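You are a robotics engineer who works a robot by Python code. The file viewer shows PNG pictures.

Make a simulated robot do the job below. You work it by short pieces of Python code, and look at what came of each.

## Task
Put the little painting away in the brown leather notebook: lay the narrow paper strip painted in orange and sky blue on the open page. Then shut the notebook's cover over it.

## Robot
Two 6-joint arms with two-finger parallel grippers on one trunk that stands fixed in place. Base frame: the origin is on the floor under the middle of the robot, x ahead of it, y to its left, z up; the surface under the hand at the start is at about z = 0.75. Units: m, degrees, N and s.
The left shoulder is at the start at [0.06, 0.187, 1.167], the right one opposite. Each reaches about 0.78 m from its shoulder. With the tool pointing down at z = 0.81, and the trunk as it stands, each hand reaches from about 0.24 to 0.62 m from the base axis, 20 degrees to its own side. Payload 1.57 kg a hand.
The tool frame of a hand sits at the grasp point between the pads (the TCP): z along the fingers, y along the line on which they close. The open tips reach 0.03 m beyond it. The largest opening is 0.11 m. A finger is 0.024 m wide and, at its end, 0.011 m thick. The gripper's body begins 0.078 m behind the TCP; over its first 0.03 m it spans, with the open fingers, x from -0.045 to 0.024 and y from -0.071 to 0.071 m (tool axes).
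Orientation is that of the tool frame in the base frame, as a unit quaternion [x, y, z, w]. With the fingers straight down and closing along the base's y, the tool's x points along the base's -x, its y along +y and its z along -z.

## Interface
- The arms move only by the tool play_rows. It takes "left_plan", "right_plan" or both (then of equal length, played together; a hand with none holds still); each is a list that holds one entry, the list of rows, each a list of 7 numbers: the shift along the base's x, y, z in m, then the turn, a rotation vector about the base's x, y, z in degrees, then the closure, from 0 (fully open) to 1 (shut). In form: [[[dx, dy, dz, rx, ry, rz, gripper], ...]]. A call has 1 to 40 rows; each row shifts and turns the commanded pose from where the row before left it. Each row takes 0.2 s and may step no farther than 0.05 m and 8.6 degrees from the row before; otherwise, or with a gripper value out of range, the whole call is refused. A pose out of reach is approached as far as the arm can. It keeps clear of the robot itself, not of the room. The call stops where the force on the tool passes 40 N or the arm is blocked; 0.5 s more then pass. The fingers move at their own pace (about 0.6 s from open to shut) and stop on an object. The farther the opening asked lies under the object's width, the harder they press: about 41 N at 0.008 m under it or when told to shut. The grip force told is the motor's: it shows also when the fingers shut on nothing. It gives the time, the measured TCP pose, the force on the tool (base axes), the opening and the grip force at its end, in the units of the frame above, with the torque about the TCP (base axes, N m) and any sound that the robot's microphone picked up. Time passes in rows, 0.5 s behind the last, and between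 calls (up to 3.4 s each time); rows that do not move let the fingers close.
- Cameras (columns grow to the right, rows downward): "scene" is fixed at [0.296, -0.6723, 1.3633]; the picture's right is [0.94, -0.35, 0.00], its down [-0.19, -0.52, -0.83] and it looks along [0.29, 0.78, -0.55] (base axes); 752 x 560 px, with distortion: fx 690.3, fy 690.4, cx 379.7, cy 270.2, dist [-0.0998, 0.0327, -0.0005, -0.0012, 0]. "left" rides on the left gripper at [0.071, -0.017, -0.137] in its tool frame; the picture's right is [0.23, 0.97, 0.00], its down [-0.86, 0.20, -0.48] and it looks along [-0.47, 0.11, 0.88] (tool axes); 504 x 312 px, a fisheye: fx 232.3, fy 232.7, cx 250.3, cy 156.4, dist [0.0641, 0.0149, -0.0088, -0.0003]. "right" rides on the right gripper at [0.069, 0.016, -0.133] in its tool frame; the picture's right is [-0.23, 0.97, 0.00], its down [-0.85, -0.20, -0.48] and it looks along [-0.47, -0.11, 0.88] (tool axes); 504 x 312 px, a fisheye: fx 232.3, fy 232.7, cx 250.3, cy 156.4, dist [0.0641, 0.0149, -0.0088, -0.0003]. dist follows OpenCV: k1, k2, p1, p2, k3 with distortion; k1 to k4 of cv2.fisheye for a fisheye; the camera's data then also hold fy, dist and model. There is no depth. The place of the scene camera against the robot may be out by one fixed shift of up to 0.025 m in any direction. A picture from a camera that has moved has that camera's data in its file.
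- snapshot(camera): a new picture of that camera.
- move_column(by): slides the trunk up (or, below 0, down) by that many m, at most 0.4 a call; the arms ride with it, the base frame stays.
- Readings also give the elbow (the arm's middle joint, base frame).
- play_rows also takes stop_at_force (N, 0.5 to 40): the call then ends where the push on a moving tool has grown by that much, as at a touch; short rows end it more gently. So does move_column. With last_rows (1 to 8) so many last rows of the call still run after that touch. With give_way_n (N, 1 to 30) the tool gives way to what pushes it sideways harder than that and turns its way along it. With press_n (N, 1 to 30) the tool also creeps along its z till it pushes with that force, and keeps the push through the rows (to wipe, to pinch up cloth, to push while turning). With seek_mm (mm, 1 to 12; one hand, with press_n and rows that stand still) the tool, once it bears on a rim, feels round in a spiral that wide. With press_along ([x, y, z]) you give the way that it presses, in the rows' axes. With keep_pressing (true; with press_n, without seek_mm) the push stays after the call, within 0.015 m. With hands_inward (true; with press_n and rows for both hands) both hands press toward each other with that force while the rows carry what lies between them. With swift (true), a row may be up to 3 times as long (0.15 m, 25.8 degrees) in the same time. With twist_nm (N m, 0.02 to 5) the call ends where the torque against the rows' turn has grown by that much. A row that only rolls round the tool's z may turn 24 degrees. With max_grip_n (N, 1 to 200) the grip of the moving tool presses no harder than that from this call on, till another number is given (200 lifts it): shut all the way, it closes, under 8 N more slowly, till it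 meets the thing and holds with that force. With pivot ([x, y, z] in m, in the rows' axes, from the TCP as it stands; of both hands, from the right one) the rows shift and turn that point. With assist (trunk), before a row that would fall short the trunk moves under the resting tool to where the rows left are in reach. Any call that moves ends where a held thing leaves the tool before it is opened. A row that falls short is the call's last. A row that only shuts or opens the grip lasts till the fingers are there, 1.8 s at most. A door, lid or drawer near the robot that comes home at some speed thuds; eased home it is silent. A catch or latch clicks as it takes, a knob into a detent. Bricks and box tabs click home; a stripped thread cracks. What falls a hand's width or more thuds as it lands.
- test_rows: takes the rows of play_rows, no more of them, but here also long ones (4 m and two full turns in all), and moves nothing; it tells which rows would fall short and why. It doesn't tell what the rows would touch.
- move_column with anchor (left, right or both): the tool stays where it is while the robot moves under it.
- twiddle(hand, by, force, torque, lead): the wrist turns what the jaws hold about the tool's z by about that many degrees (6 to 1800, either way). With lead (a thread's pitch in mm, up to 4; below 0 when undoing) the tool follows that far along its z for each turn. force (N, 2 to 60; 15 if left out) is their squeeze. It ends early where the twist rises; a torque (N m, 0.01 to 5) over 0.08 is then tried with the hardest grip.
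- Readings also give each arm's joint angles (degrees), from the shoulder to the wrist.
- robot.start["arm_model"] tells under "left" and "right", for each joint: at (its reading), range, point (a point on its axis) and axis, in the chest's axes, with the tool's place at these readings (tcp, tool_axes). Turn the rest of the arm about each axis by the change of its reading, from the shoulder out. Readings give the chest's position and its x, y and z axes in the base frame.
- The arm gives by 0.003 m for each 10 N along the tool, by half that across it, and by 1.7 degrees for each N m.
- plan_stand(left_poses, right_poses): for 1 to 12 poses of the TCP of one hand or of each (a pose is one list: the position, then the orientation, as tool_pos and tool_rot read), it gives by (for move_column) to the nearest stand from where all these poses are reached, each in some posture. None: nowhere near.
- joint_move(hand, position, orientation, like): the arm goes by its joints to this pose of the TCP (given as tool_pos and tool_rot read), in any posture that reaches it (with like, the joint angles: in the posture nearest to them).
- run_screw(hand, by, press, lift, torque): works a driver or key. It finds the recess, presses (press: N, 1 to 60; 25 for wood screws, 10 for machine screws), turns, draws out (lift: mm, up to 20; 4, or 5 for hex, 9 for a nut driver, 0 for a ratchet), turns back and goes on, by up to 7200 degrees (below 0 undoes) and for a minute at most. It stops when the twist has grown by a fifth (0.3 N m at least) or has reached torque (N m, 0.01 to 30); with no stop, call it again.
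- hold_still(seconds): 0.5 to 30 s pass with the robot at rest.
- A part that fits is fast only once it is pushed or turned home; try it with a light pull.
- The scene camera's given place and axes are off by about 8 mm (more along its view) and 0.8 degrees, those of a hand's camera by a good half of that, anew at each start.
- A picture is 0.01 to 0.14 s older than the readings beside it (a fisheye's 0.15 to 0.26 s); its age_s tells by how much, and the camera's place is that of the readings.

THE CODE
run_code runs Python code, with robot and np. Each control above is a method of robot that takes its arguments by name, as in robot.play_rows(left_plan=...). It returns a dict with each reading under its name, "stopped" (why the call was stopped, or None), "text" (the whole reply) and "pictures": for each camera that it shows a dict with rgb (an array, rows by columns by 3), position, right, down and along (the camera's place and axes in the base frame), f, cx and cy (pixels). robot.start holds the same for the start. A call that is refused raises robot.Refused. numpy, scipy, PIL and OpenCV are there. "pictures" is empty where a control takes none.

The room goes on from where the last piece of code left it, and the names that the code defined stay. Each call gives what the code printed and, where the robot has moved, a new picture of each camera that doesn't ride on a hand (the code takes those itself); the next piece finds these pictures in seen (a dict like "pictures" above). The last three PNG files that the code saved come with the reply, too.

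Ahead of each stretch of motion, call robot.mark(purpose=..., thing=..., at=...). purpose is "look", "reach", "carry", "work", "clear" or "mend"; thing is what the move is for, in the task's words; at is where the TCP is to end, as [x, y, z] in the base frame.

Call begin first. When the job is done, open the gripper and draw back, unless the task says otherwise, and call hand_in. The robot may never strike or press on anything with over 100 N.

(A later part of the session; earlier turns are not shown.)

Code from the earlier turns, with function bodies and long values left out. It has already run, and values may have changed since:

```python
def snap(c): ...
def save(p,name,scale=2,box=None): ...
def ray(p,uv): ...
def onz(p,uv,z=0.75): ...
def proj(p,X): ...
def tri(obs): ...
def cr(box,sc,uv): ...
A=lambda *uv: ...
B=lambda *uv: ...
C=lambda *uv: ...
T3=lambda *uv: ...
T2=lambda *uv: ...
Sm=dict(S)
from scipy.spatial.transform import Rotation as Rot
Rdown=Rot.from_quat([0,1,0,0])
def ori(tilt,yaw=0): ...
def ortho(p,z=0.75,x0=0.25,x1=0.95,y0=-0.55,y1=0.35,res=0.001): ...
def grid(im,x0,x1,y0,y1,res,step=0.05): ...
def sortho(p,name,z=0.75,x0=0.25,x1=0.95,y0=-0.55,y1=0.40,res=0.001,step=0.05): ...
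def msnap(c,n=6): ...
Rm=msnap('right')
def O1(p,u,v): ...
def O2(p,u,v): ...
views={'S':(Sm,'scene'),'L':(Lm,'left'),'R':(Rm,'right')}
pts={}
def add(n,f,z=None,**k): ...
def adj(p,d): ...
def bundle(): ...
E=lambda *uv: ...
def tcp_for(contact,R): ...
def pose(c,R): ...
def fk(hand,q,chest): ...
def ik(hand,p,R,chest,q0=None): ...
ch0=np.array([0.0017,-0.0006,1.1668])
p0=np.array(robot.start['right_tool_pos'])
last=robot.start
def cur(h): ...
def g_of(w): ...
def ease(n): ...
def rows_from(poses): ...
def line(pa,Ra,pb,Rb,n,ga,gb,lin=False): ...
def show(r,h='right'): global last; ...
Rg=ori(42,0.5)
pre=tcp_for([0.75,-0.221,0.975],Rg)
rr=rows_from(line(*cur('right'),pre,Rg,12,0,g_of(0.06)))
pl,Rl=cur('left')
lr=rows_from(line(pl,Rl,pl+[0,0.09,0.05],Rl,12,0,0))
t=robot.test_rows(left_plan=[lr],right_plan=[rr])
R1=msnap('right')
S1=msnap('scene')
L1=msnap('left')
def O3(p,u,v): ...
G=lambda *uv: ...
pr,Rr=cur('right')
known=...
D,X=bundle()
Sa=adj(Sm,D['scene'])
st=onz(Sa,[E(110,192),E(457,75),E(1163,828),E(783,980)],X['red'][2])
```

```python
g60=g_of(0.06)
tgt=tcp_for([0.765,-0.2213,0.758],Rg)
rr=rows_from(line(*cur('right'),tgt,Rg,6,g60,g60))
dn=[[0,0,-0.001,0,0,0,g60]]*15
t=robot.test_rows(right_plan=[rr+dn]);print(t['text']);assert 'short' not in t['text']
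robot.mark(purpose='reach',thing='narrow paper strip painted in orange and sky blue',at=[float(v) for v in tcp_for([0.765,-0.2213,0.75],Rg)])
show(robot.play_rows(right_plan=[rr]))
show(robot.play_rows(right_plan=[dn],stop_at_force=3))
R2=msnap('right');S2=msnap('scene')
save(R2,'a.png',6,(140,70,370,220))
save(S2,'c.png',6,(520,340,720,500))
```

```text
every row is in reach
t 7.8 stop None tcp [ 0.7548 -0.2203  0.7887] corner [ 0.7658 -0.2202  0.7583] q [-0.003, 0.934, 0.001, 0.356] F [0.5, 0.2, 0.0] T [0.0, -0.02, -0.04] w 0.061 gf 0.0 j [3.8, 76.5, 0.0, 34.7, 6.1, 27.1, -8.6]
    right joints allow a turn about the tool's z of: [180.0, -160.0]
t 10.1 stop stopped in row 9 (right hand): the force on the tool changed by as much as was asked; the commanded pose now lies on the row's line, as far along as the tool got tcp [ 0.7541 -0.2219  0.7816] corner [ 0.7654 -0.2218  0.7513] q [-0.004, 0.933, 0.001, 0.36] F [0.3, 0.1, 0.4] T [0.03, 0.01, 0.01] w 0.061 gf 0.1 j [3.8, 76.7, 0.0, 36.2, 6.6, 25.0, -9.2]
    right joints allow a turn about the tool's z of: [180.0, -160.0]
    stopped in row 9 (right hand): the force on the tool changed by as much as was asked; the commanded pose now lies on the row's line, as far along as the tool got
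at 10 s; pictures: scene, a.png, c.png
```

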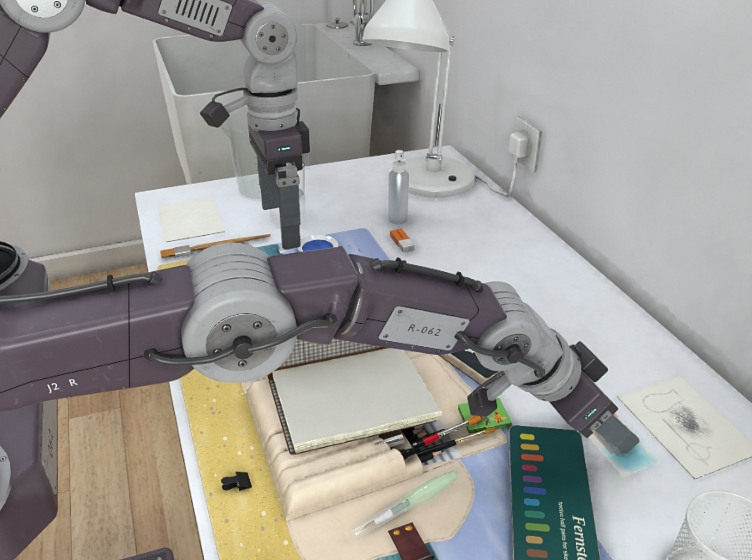

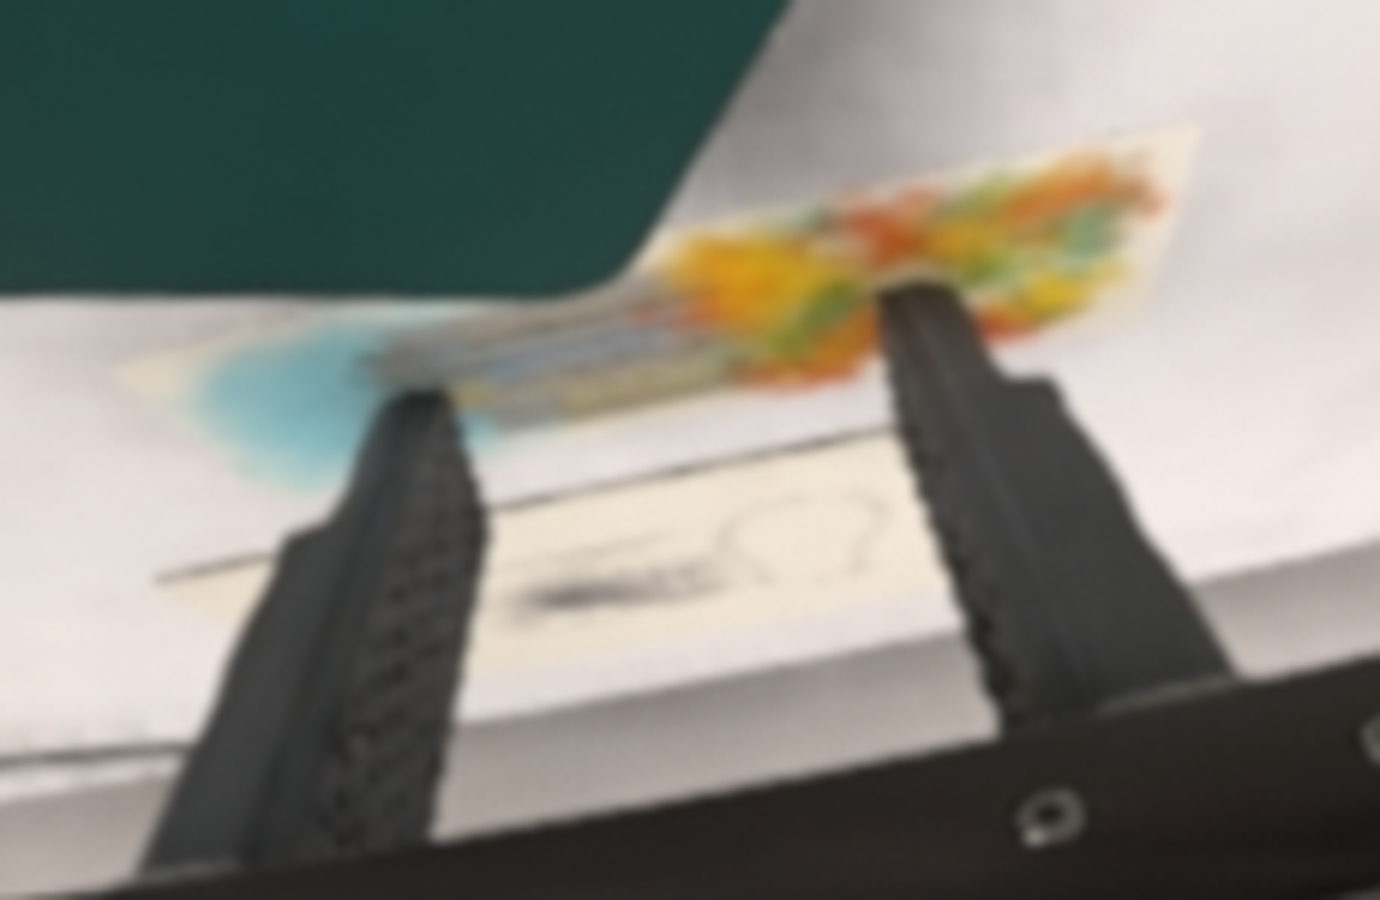

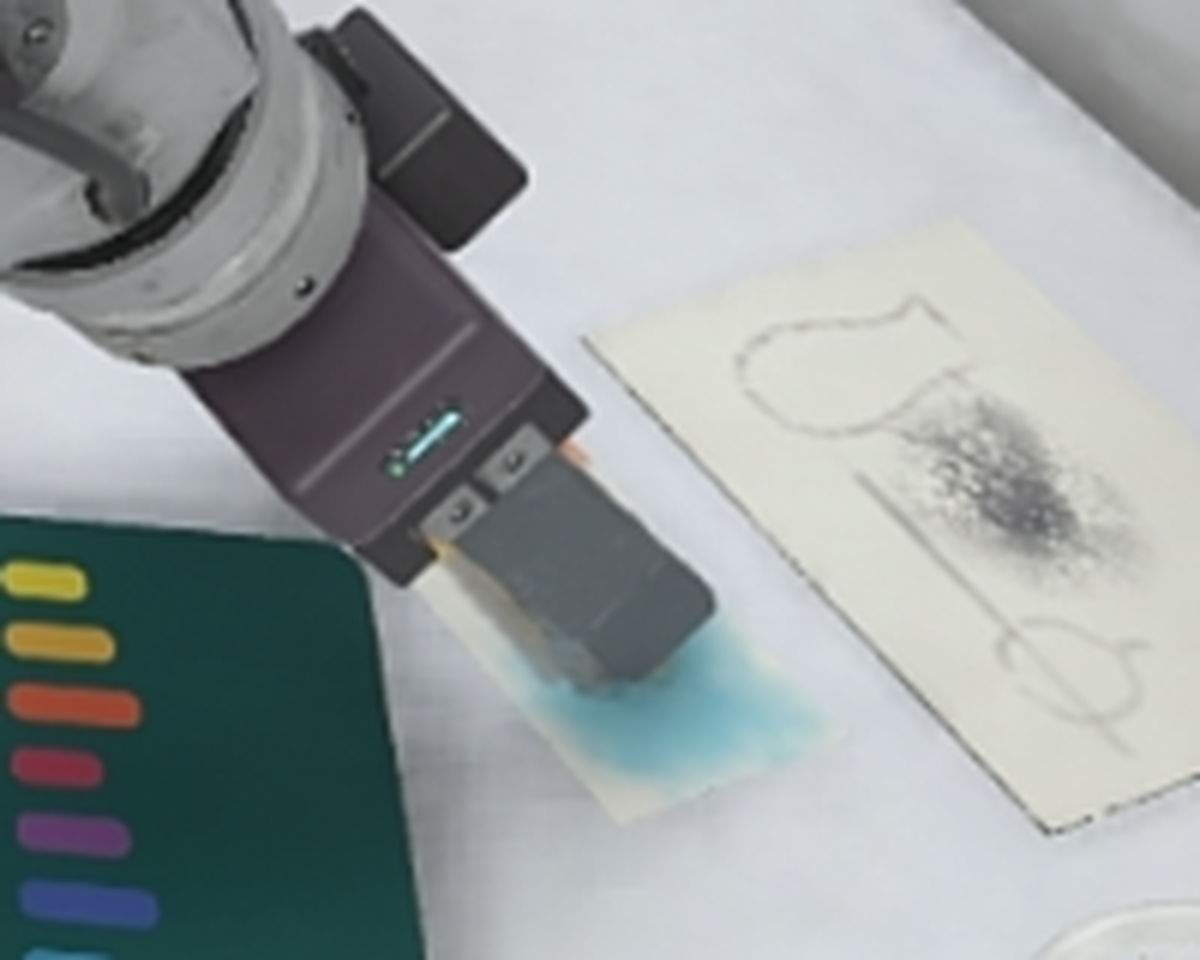

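```python
robot.mark(purpose='reach',thing='narrow paper strip painted in orange and sky blue',at=[float(v) for v in cur('right')[0]])
rows=[[0,0,0,0,0,0,g60]]*4+[[0,0,0,0,0,0,g_of(w)] for w in (0.054,0.048,0.042,0.036)]
show(robot.play_rows(right_plan=[rows],press_n=5,press_along=[0,0,-1],keep_pressing=True))
def look(n=4):
    global R2,S2
    R2=msnap('right',n);S2=msnap('scene',n)
    save(R2,'a.png',6,(140,60,370,220))
    c=proj(Sa,cur('right')[0])[0]; u=int(np.clip(c[0]-100,0,552));v=int(np.clip(c[1]-70,0,400))
    save(S2,'c.png',6,(u,v,u+200,v+160))
look()
```

```text
t 12.2 stop None tcp [ 0.7539 -0.2211  0.781 ] corner [ 0.7654 -0.221   0.7508] q [-0.004, 0.932, 0.002, 0.364] F [0.2, -1.2, 4.8] T [-0.03, -0.09, 0.0] w 0.0356 gf 0.2 j [3.8, 76.3, 0.0, 37.5, 7.3, 23.7, -9.9]
    left_mean force: [0.07, 0.09, -0.04]
    right_mean force: [0.13, -0.02, 4.82]
    right joints allow a turn about the tool's z of: [180.0, -160.0]
at 12 s; pictures: scene, a.png, c.png
```

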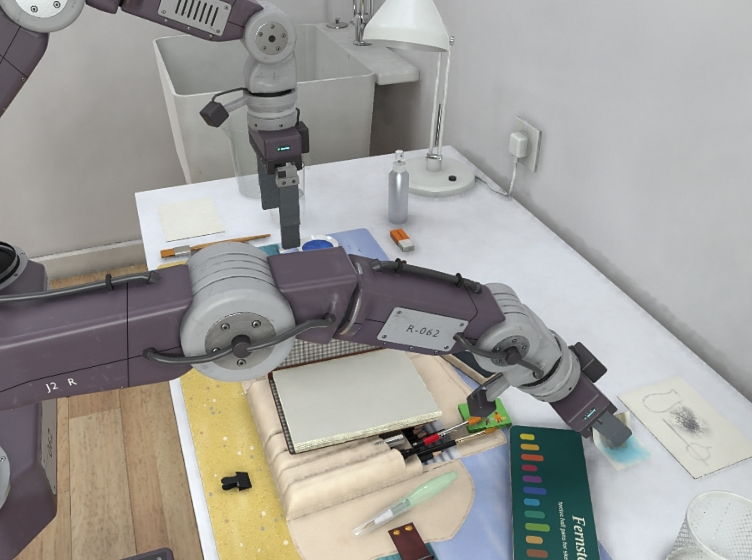

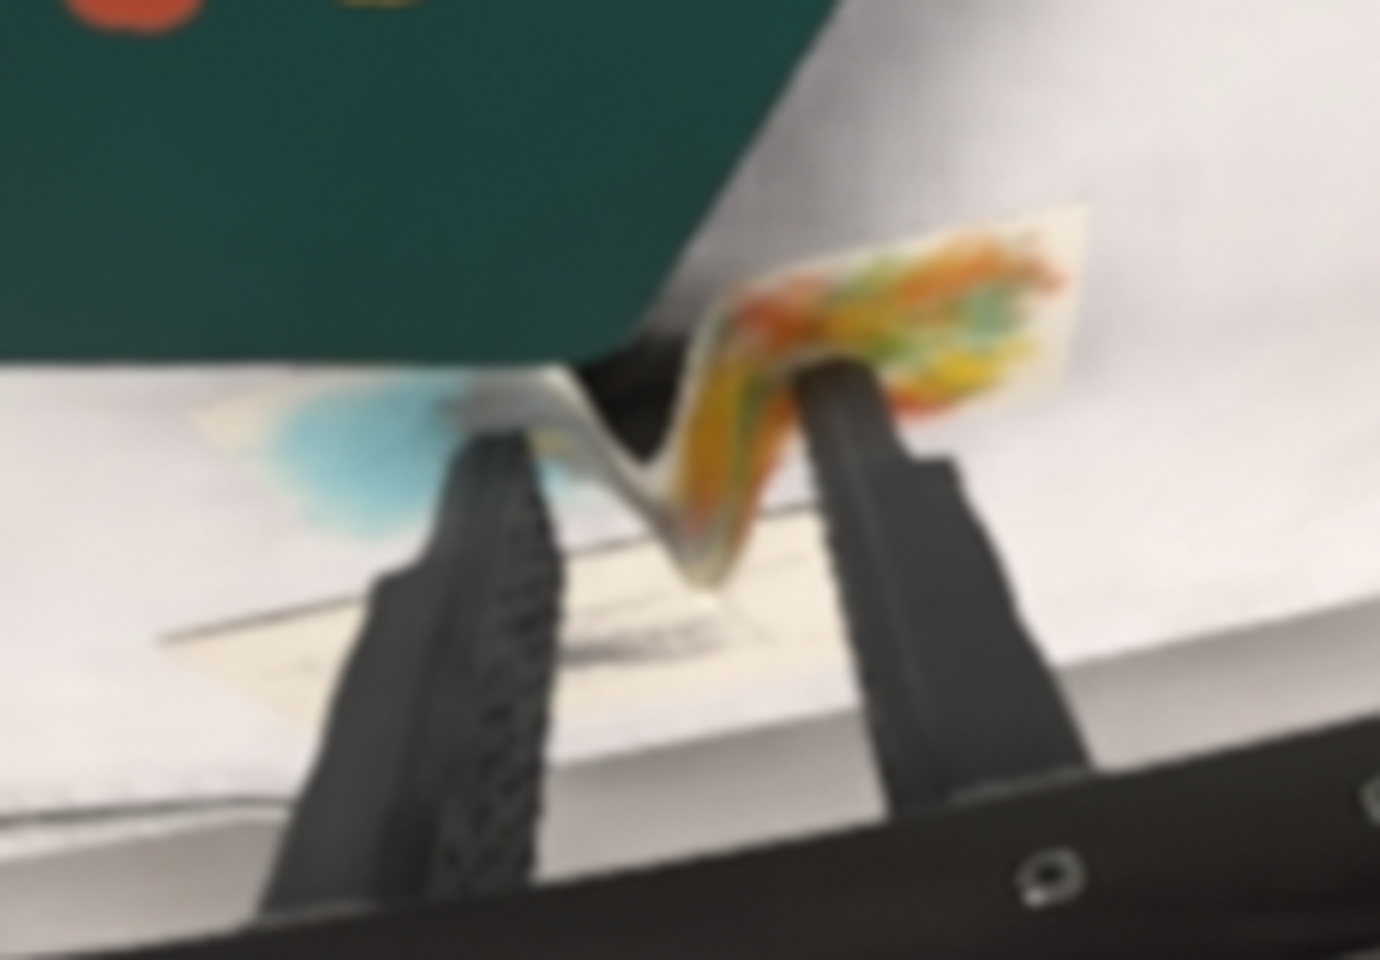

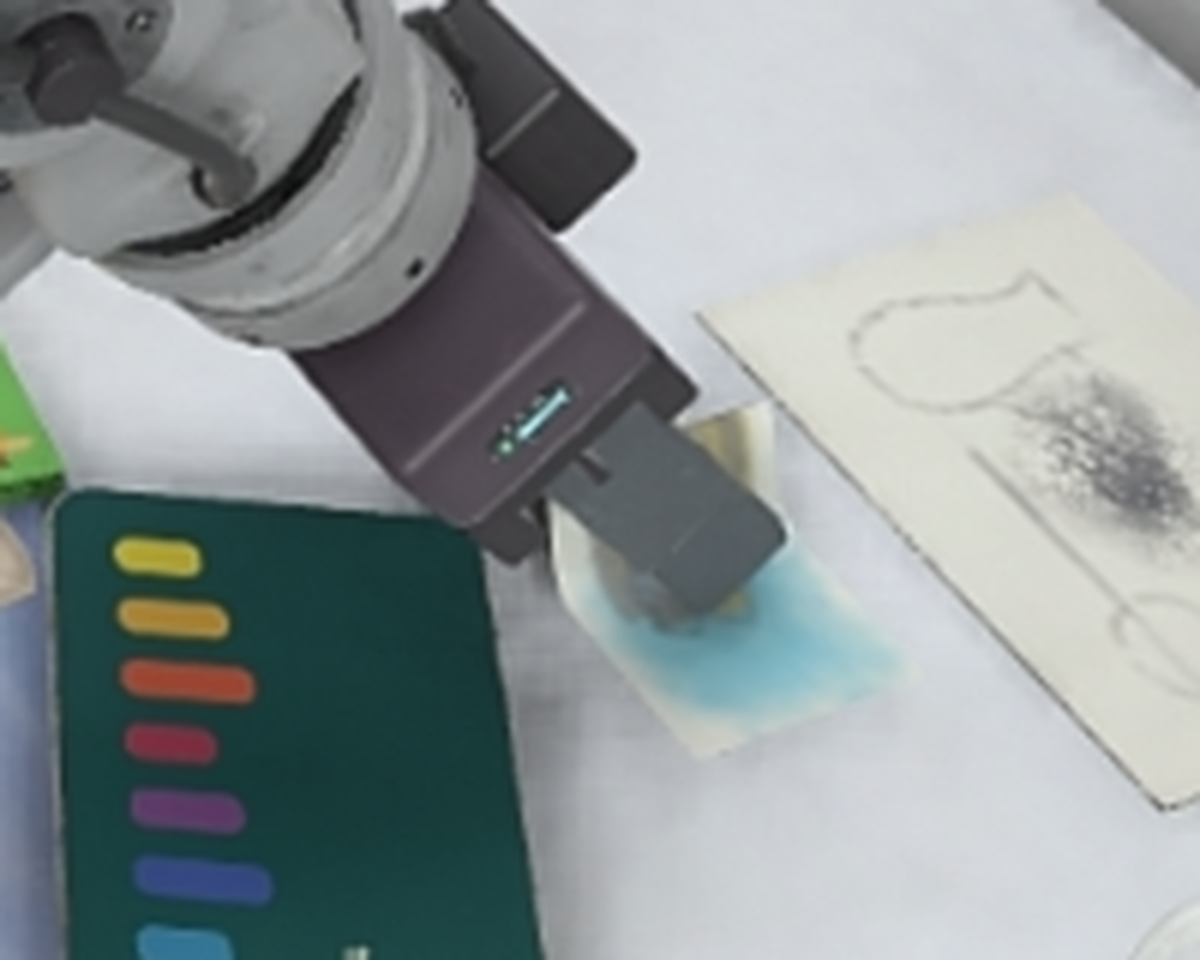

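```python
rows=[[0,0,0,0,0,0,g_of(w)] for w in (0.030,0.024,0.018,0.012,0.006)]
show(robot.play_rows(right_plan=[rows],press_n=4,press_along=[0,0,-1],keep_pressing=True))
look()
```

```text
t 13.5 stop None tcp [ 0.7539 -0.2214  0.7811] corner [ 0.7652 -0.2212  0.7508] q [-0.004, 0.933, 0.003, 0.36] F [1.5, 0.9, 4.3] T [-0.01, -0.1, 0.01] w 0.0056 gf 1.1 j [3.9, 76.4, 0.0, 37.3, 7.6, 24.1, -10.2]
    left_mean force: [0.38, 0.28, -0.04]
    right_mean force: [-0.24, -0.01, 4.25]
    right joints allow a turn about the tool's z of: [180.0, -160.0]
at 14 s; pictures: scene, a.png, c.png
```

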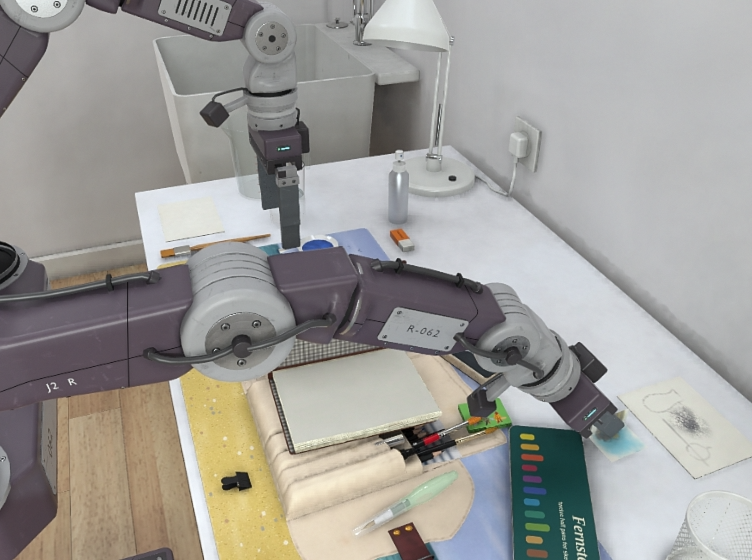

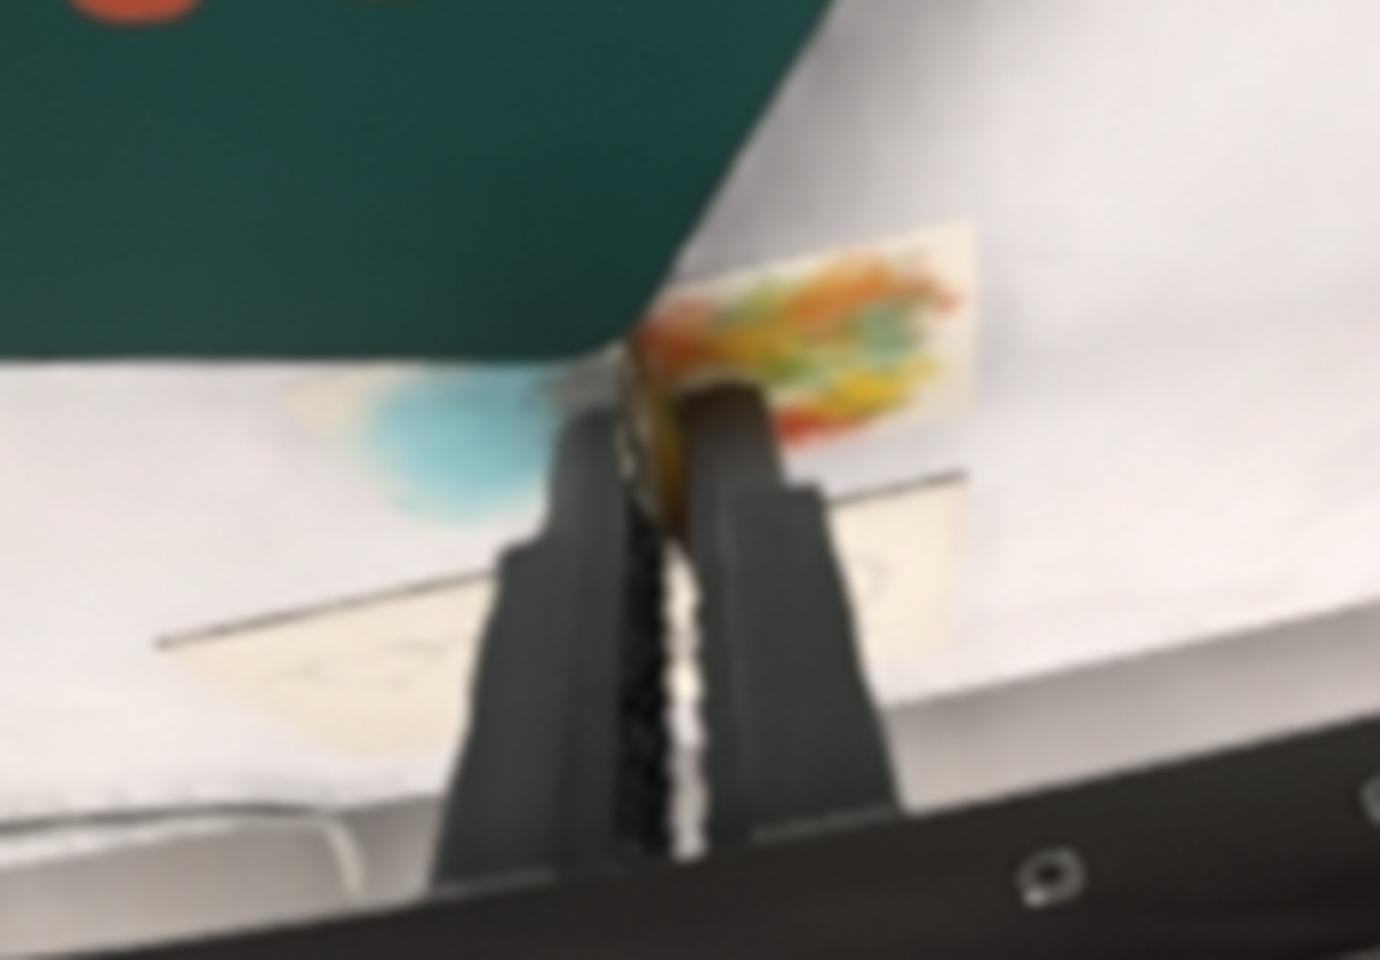

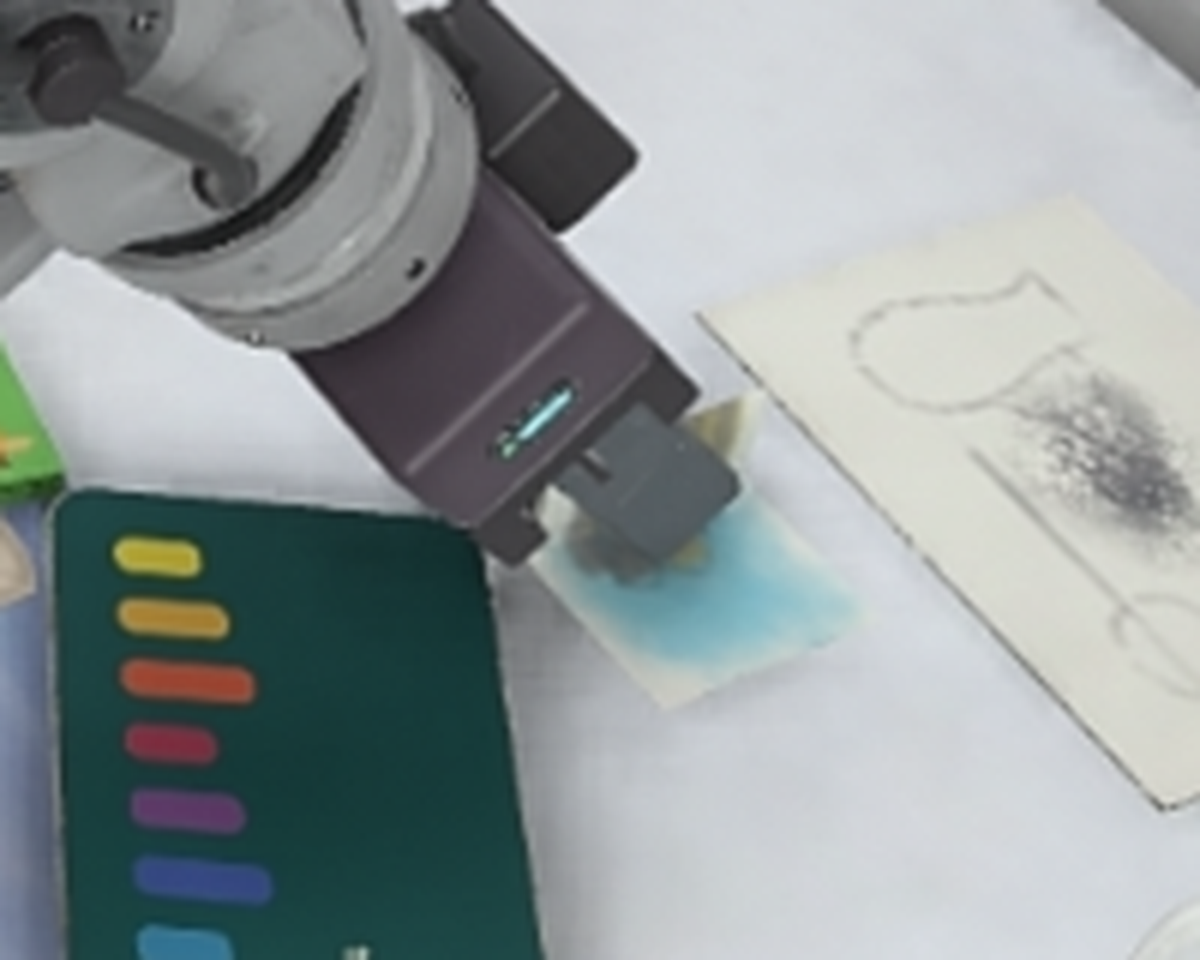

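```python
show(robot.play_rows(right_plan=[[[0,0,0,0,0,0,1]]],max_grip_n=8))
robot.mark(purpose='carry',thing='narrow paper strip painted in orange and sky blue',at=[float(v) for v in tcp_for([0.488,-0.085,0.795],ori(42,88))])
p,R=cur('right')
rr=rows_from(line(p,R,p+[-0.006,0,0.075],R,8,1,1))
show(robot.play_rows(right_plan=[rr]))
look()
save(R2,'b.png',3)
```

```text
t 14.1 stop None tcp [ 0.7542 -0.2212  0.7808] corner [ 0.7654 -0.221   0.7505] q [-0.003, 0.933, 0.003, 0.359] F [0.1, 0.3, 3.6] T [0.02, -0.06, 0.03] w 0.0016 gf 25.7 j [3.9, 77.2, 0.0, 35.3, 7.4, 25.6, -9.8]
    left_mean force: [0.21, -0.19, -0.27]
    right_mean force: [0.14, 0.1, 4.17]
    right joints allow a turn about the tool's z of: [180.0, -160.0]
t 16.0 stop None tcp [ 0.7479 -0.2226  0.8529] corner [ 0.7591 -0.2224  0.8226] q [-0.003, 0.933, 0.003, 0.359] F [-0.3, -0.2, 0.6] T [0.0, 0.02, 0.02] w 0.0016 gf 26.0 j [3.9, 66.1, 0.0, 41.9, 6.3, 30.0, -8.6]
    right joints allow a turn about the tool's z of: [180.0, -160.0]
at 16 s; pictures: scene, a.png, c.png, b.png
```

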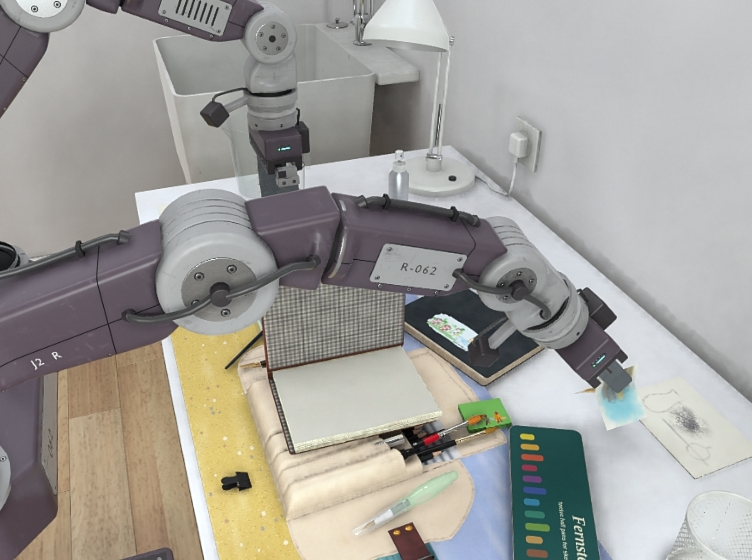

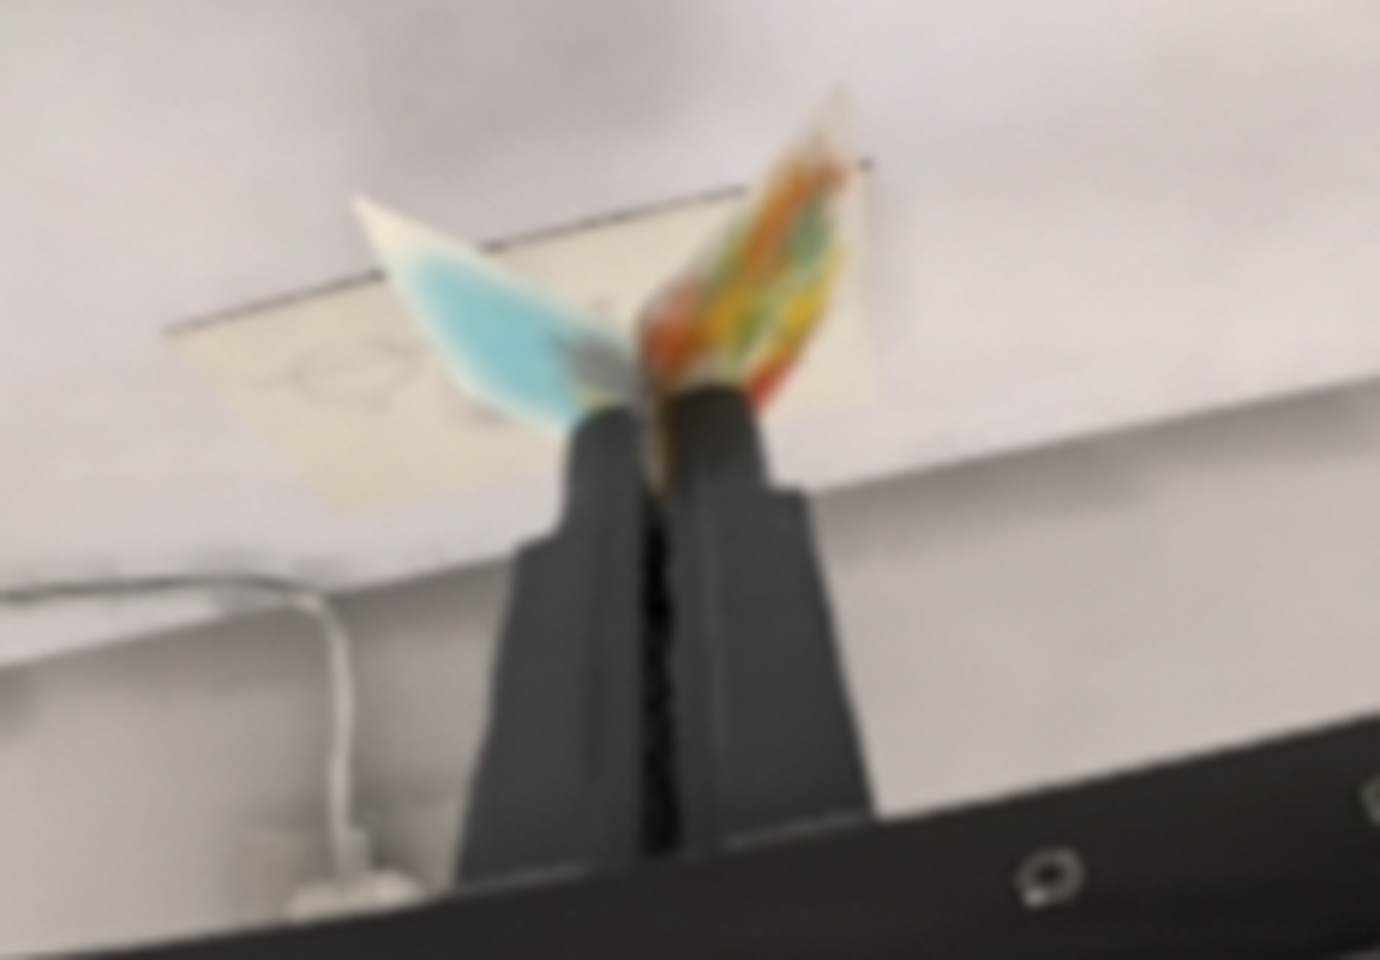

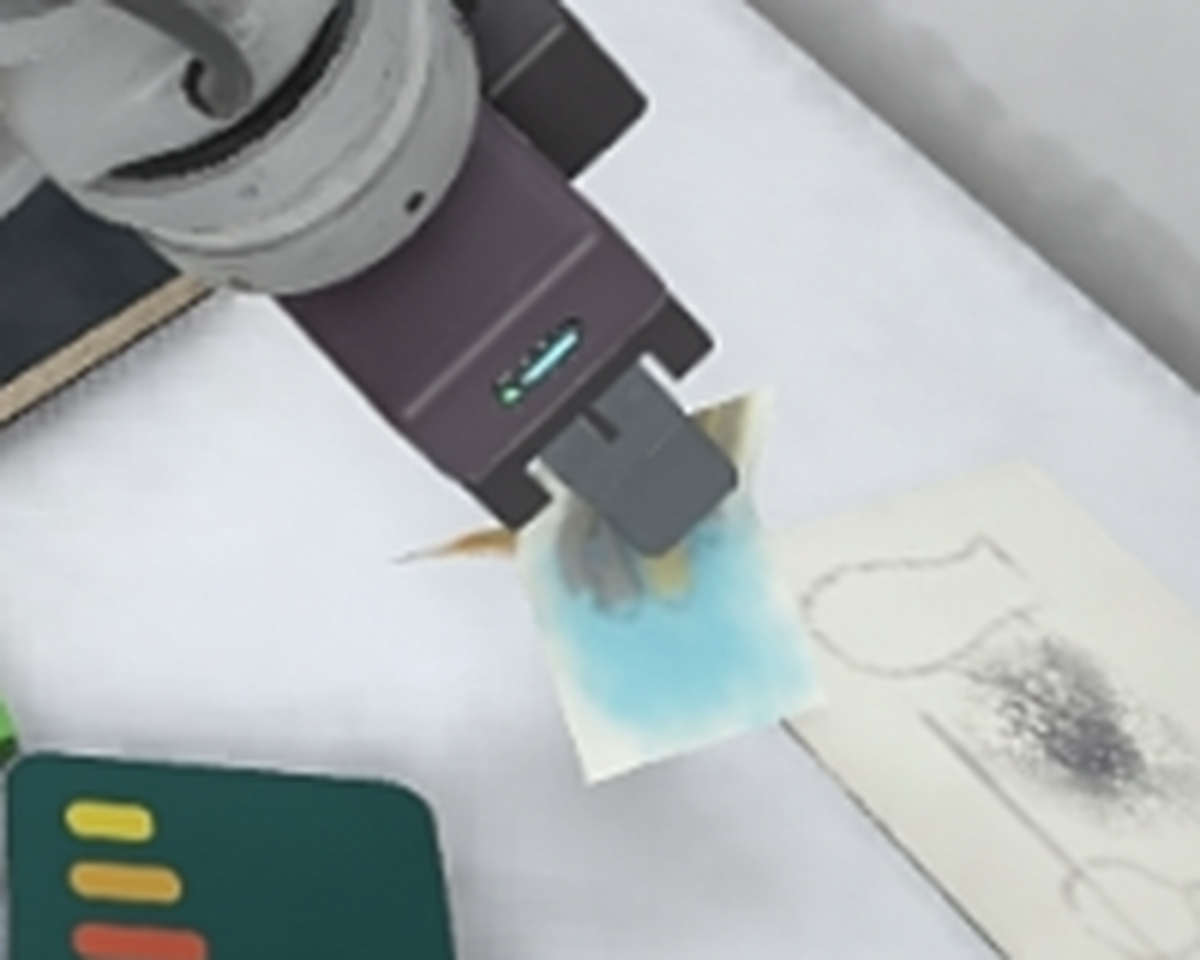

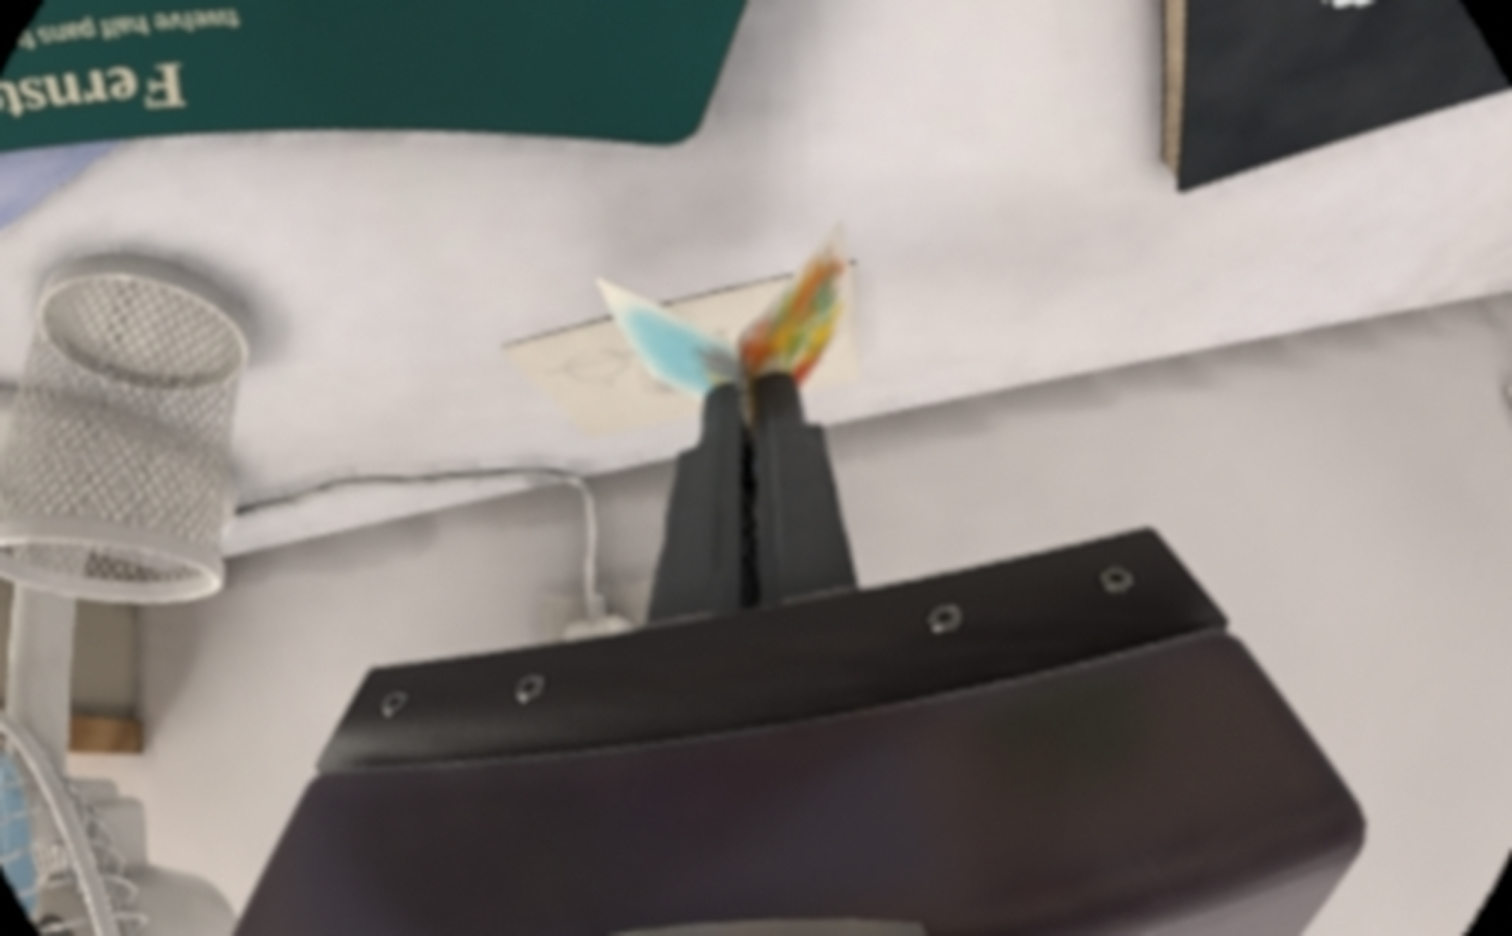

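```python
p,R=cur('right');c0=p+R.apply([0.012,0,0.03])
c1=np.array([0.4885,-0.087,0.835]);Rpl=ori(42,87.2)
n=22;poses=[];ch=np.array(last['chest position']);q=last['right_joint angles']
for s in ease(n):
    c=c0+(c1-c0)*s+np.array([0,0,0.04*np.sin(np.pi*s)])
    Rs=Rot.from_rotvec((Rpl*R.inv()).as_rotvec()*s)*R
    poses.append((tcp_for(c,Rs),Rs,1))
    q,e=ik('right',poses[-1][0],Rs,ch,q);print(c,q,e)
rr=rows_from(poses)
t=robot.test_rows(right_plan=[rr]);print(t['text']);assert 'short' not in t['text']
show(robot.play_rows(right_plan=[rr]))
look()
save(R2,'b.png',3)
```

```text
[ 0.7591 -0.2224  0.8226] [ 4.1 67.4  0.  40.2  6.3 30.6 -8.6] 0.0
[ 0.7575 -0.2216  0.8234] [ 4.2 66.7  0.  41.6  7.2 30.1 -9.9] 0.0
[ 0.7528 -0.2193  0.8258] [  4.4  64.7   0.   45.1  10.   28.8 -13.7] 0.0
[ 0.7454 -0.2155  0.8296] [  4.9  62.1   0.   49.8  14.6  27.3 -20.2] 0.0
[ 0.7355 -0.2106  0.8345] [  5.5  59.1   0.   54.9  20.9  26.4 -28.9] 0.0
[ 0.7235 -0.2046  0.8403] [  6.2  56.    0.   60.   28.3  26.3 -39.2] 0.0
[ 0.7097 -0.1977  0.8466] [  7.1  52.9   0.   64.6  35.6  27.4 -50.1] 0.0
[ 0.6944 -0.19    0.8529] [  8.   50.1   0.   68.8  41.8  29.6 -60.3] 0.0
[ 0.6778 -0.1817  0.8587] [  8.9  47.6   0.   72.4  46.5  32.6 -69.4] 0.0
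[ 0.6603 -0.173   0.8636] [  9.8  45.5   0.   75.5  49.7  36.1 -77.2] 0.0
[ 0.6422 -0.1639  0.867 ] [ 10.7  43.8   0.   78.   51.6  40.  -84.1] 0.0
[ 0.6238 -0.1547  0.8688] [ 11.4  42.4   0.   80.1  52.6  43.9 -90.2] 0.0
[ 0.6054 -0.1455  0.8687] [ 11.9  41.5   0.   81.9  53.   47.7 -95.7] 0.0
[ 0.5873 -0.1364  0.8669] [  12.2   41.     0.    83.4   52.8   51.1 -100.7] 0.0
[ 0.5698 -0.1277  0.8637] [  12.3   40.8    0.    84.7   52.4   54.2 -105.3] 0.0
[ 0.5533 -0.1194  0.8593] [  12.2   40.8    0.    85.8   51.7   56.9 -109.5] 0.0
[ 0.5379 -0.1117  0.8544] [  11.9   40.9    0.    86.8   50.9   59.  -113.3] 0.0
[ 0.5241 -0.1048  0.8494] [  11.5   41.2    0.    87.6   50.    60.8 -116.6] 0.0
[ 0.5121 -0.0988  0.8447] [  11.1   41.4    0.    88.3   49.2   62.2 -119.4] 0.0
[ 0.5022 -0.0939  0.8407] [  10.6   41.7    0.    88.8   48.5   63.2 -121.6] 0.0
[ 0.4948 -0.0902  0.8376] [  10.3   41.9    0.    89.2   47.9   63.9 -123.3] 0.0
[ 0.4901 -0.0878  0.8357] [  10.    42.     0.    89.5   47.5   64.3 -124.3] 0.0
[ 0.4885 -0.087   0.835 ] [   9.9   42.1    0.    89.6   47.4   64.5 -124.6] 0.0
every row is in reach
t 20.7 stop None tcp [ 0.487  -0.0985  0.8667] corner [ 0.4874 -0.0872  0.8364] q [-0.644, 0.675, 0.25, 0.26] F [-0.3, 0.2, -0.2] T [-0.01, 0.0, -0.04] w 0.0016 gf 25.2 j [10.1, 41.5, 0.0, 89.9, 47.5, 64.9, -124.8]
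    right joints allow a turn about the tool's z of: [290.0, -40.0]
at 21 s; pictures: scene, a.png, c.png, b.png
```

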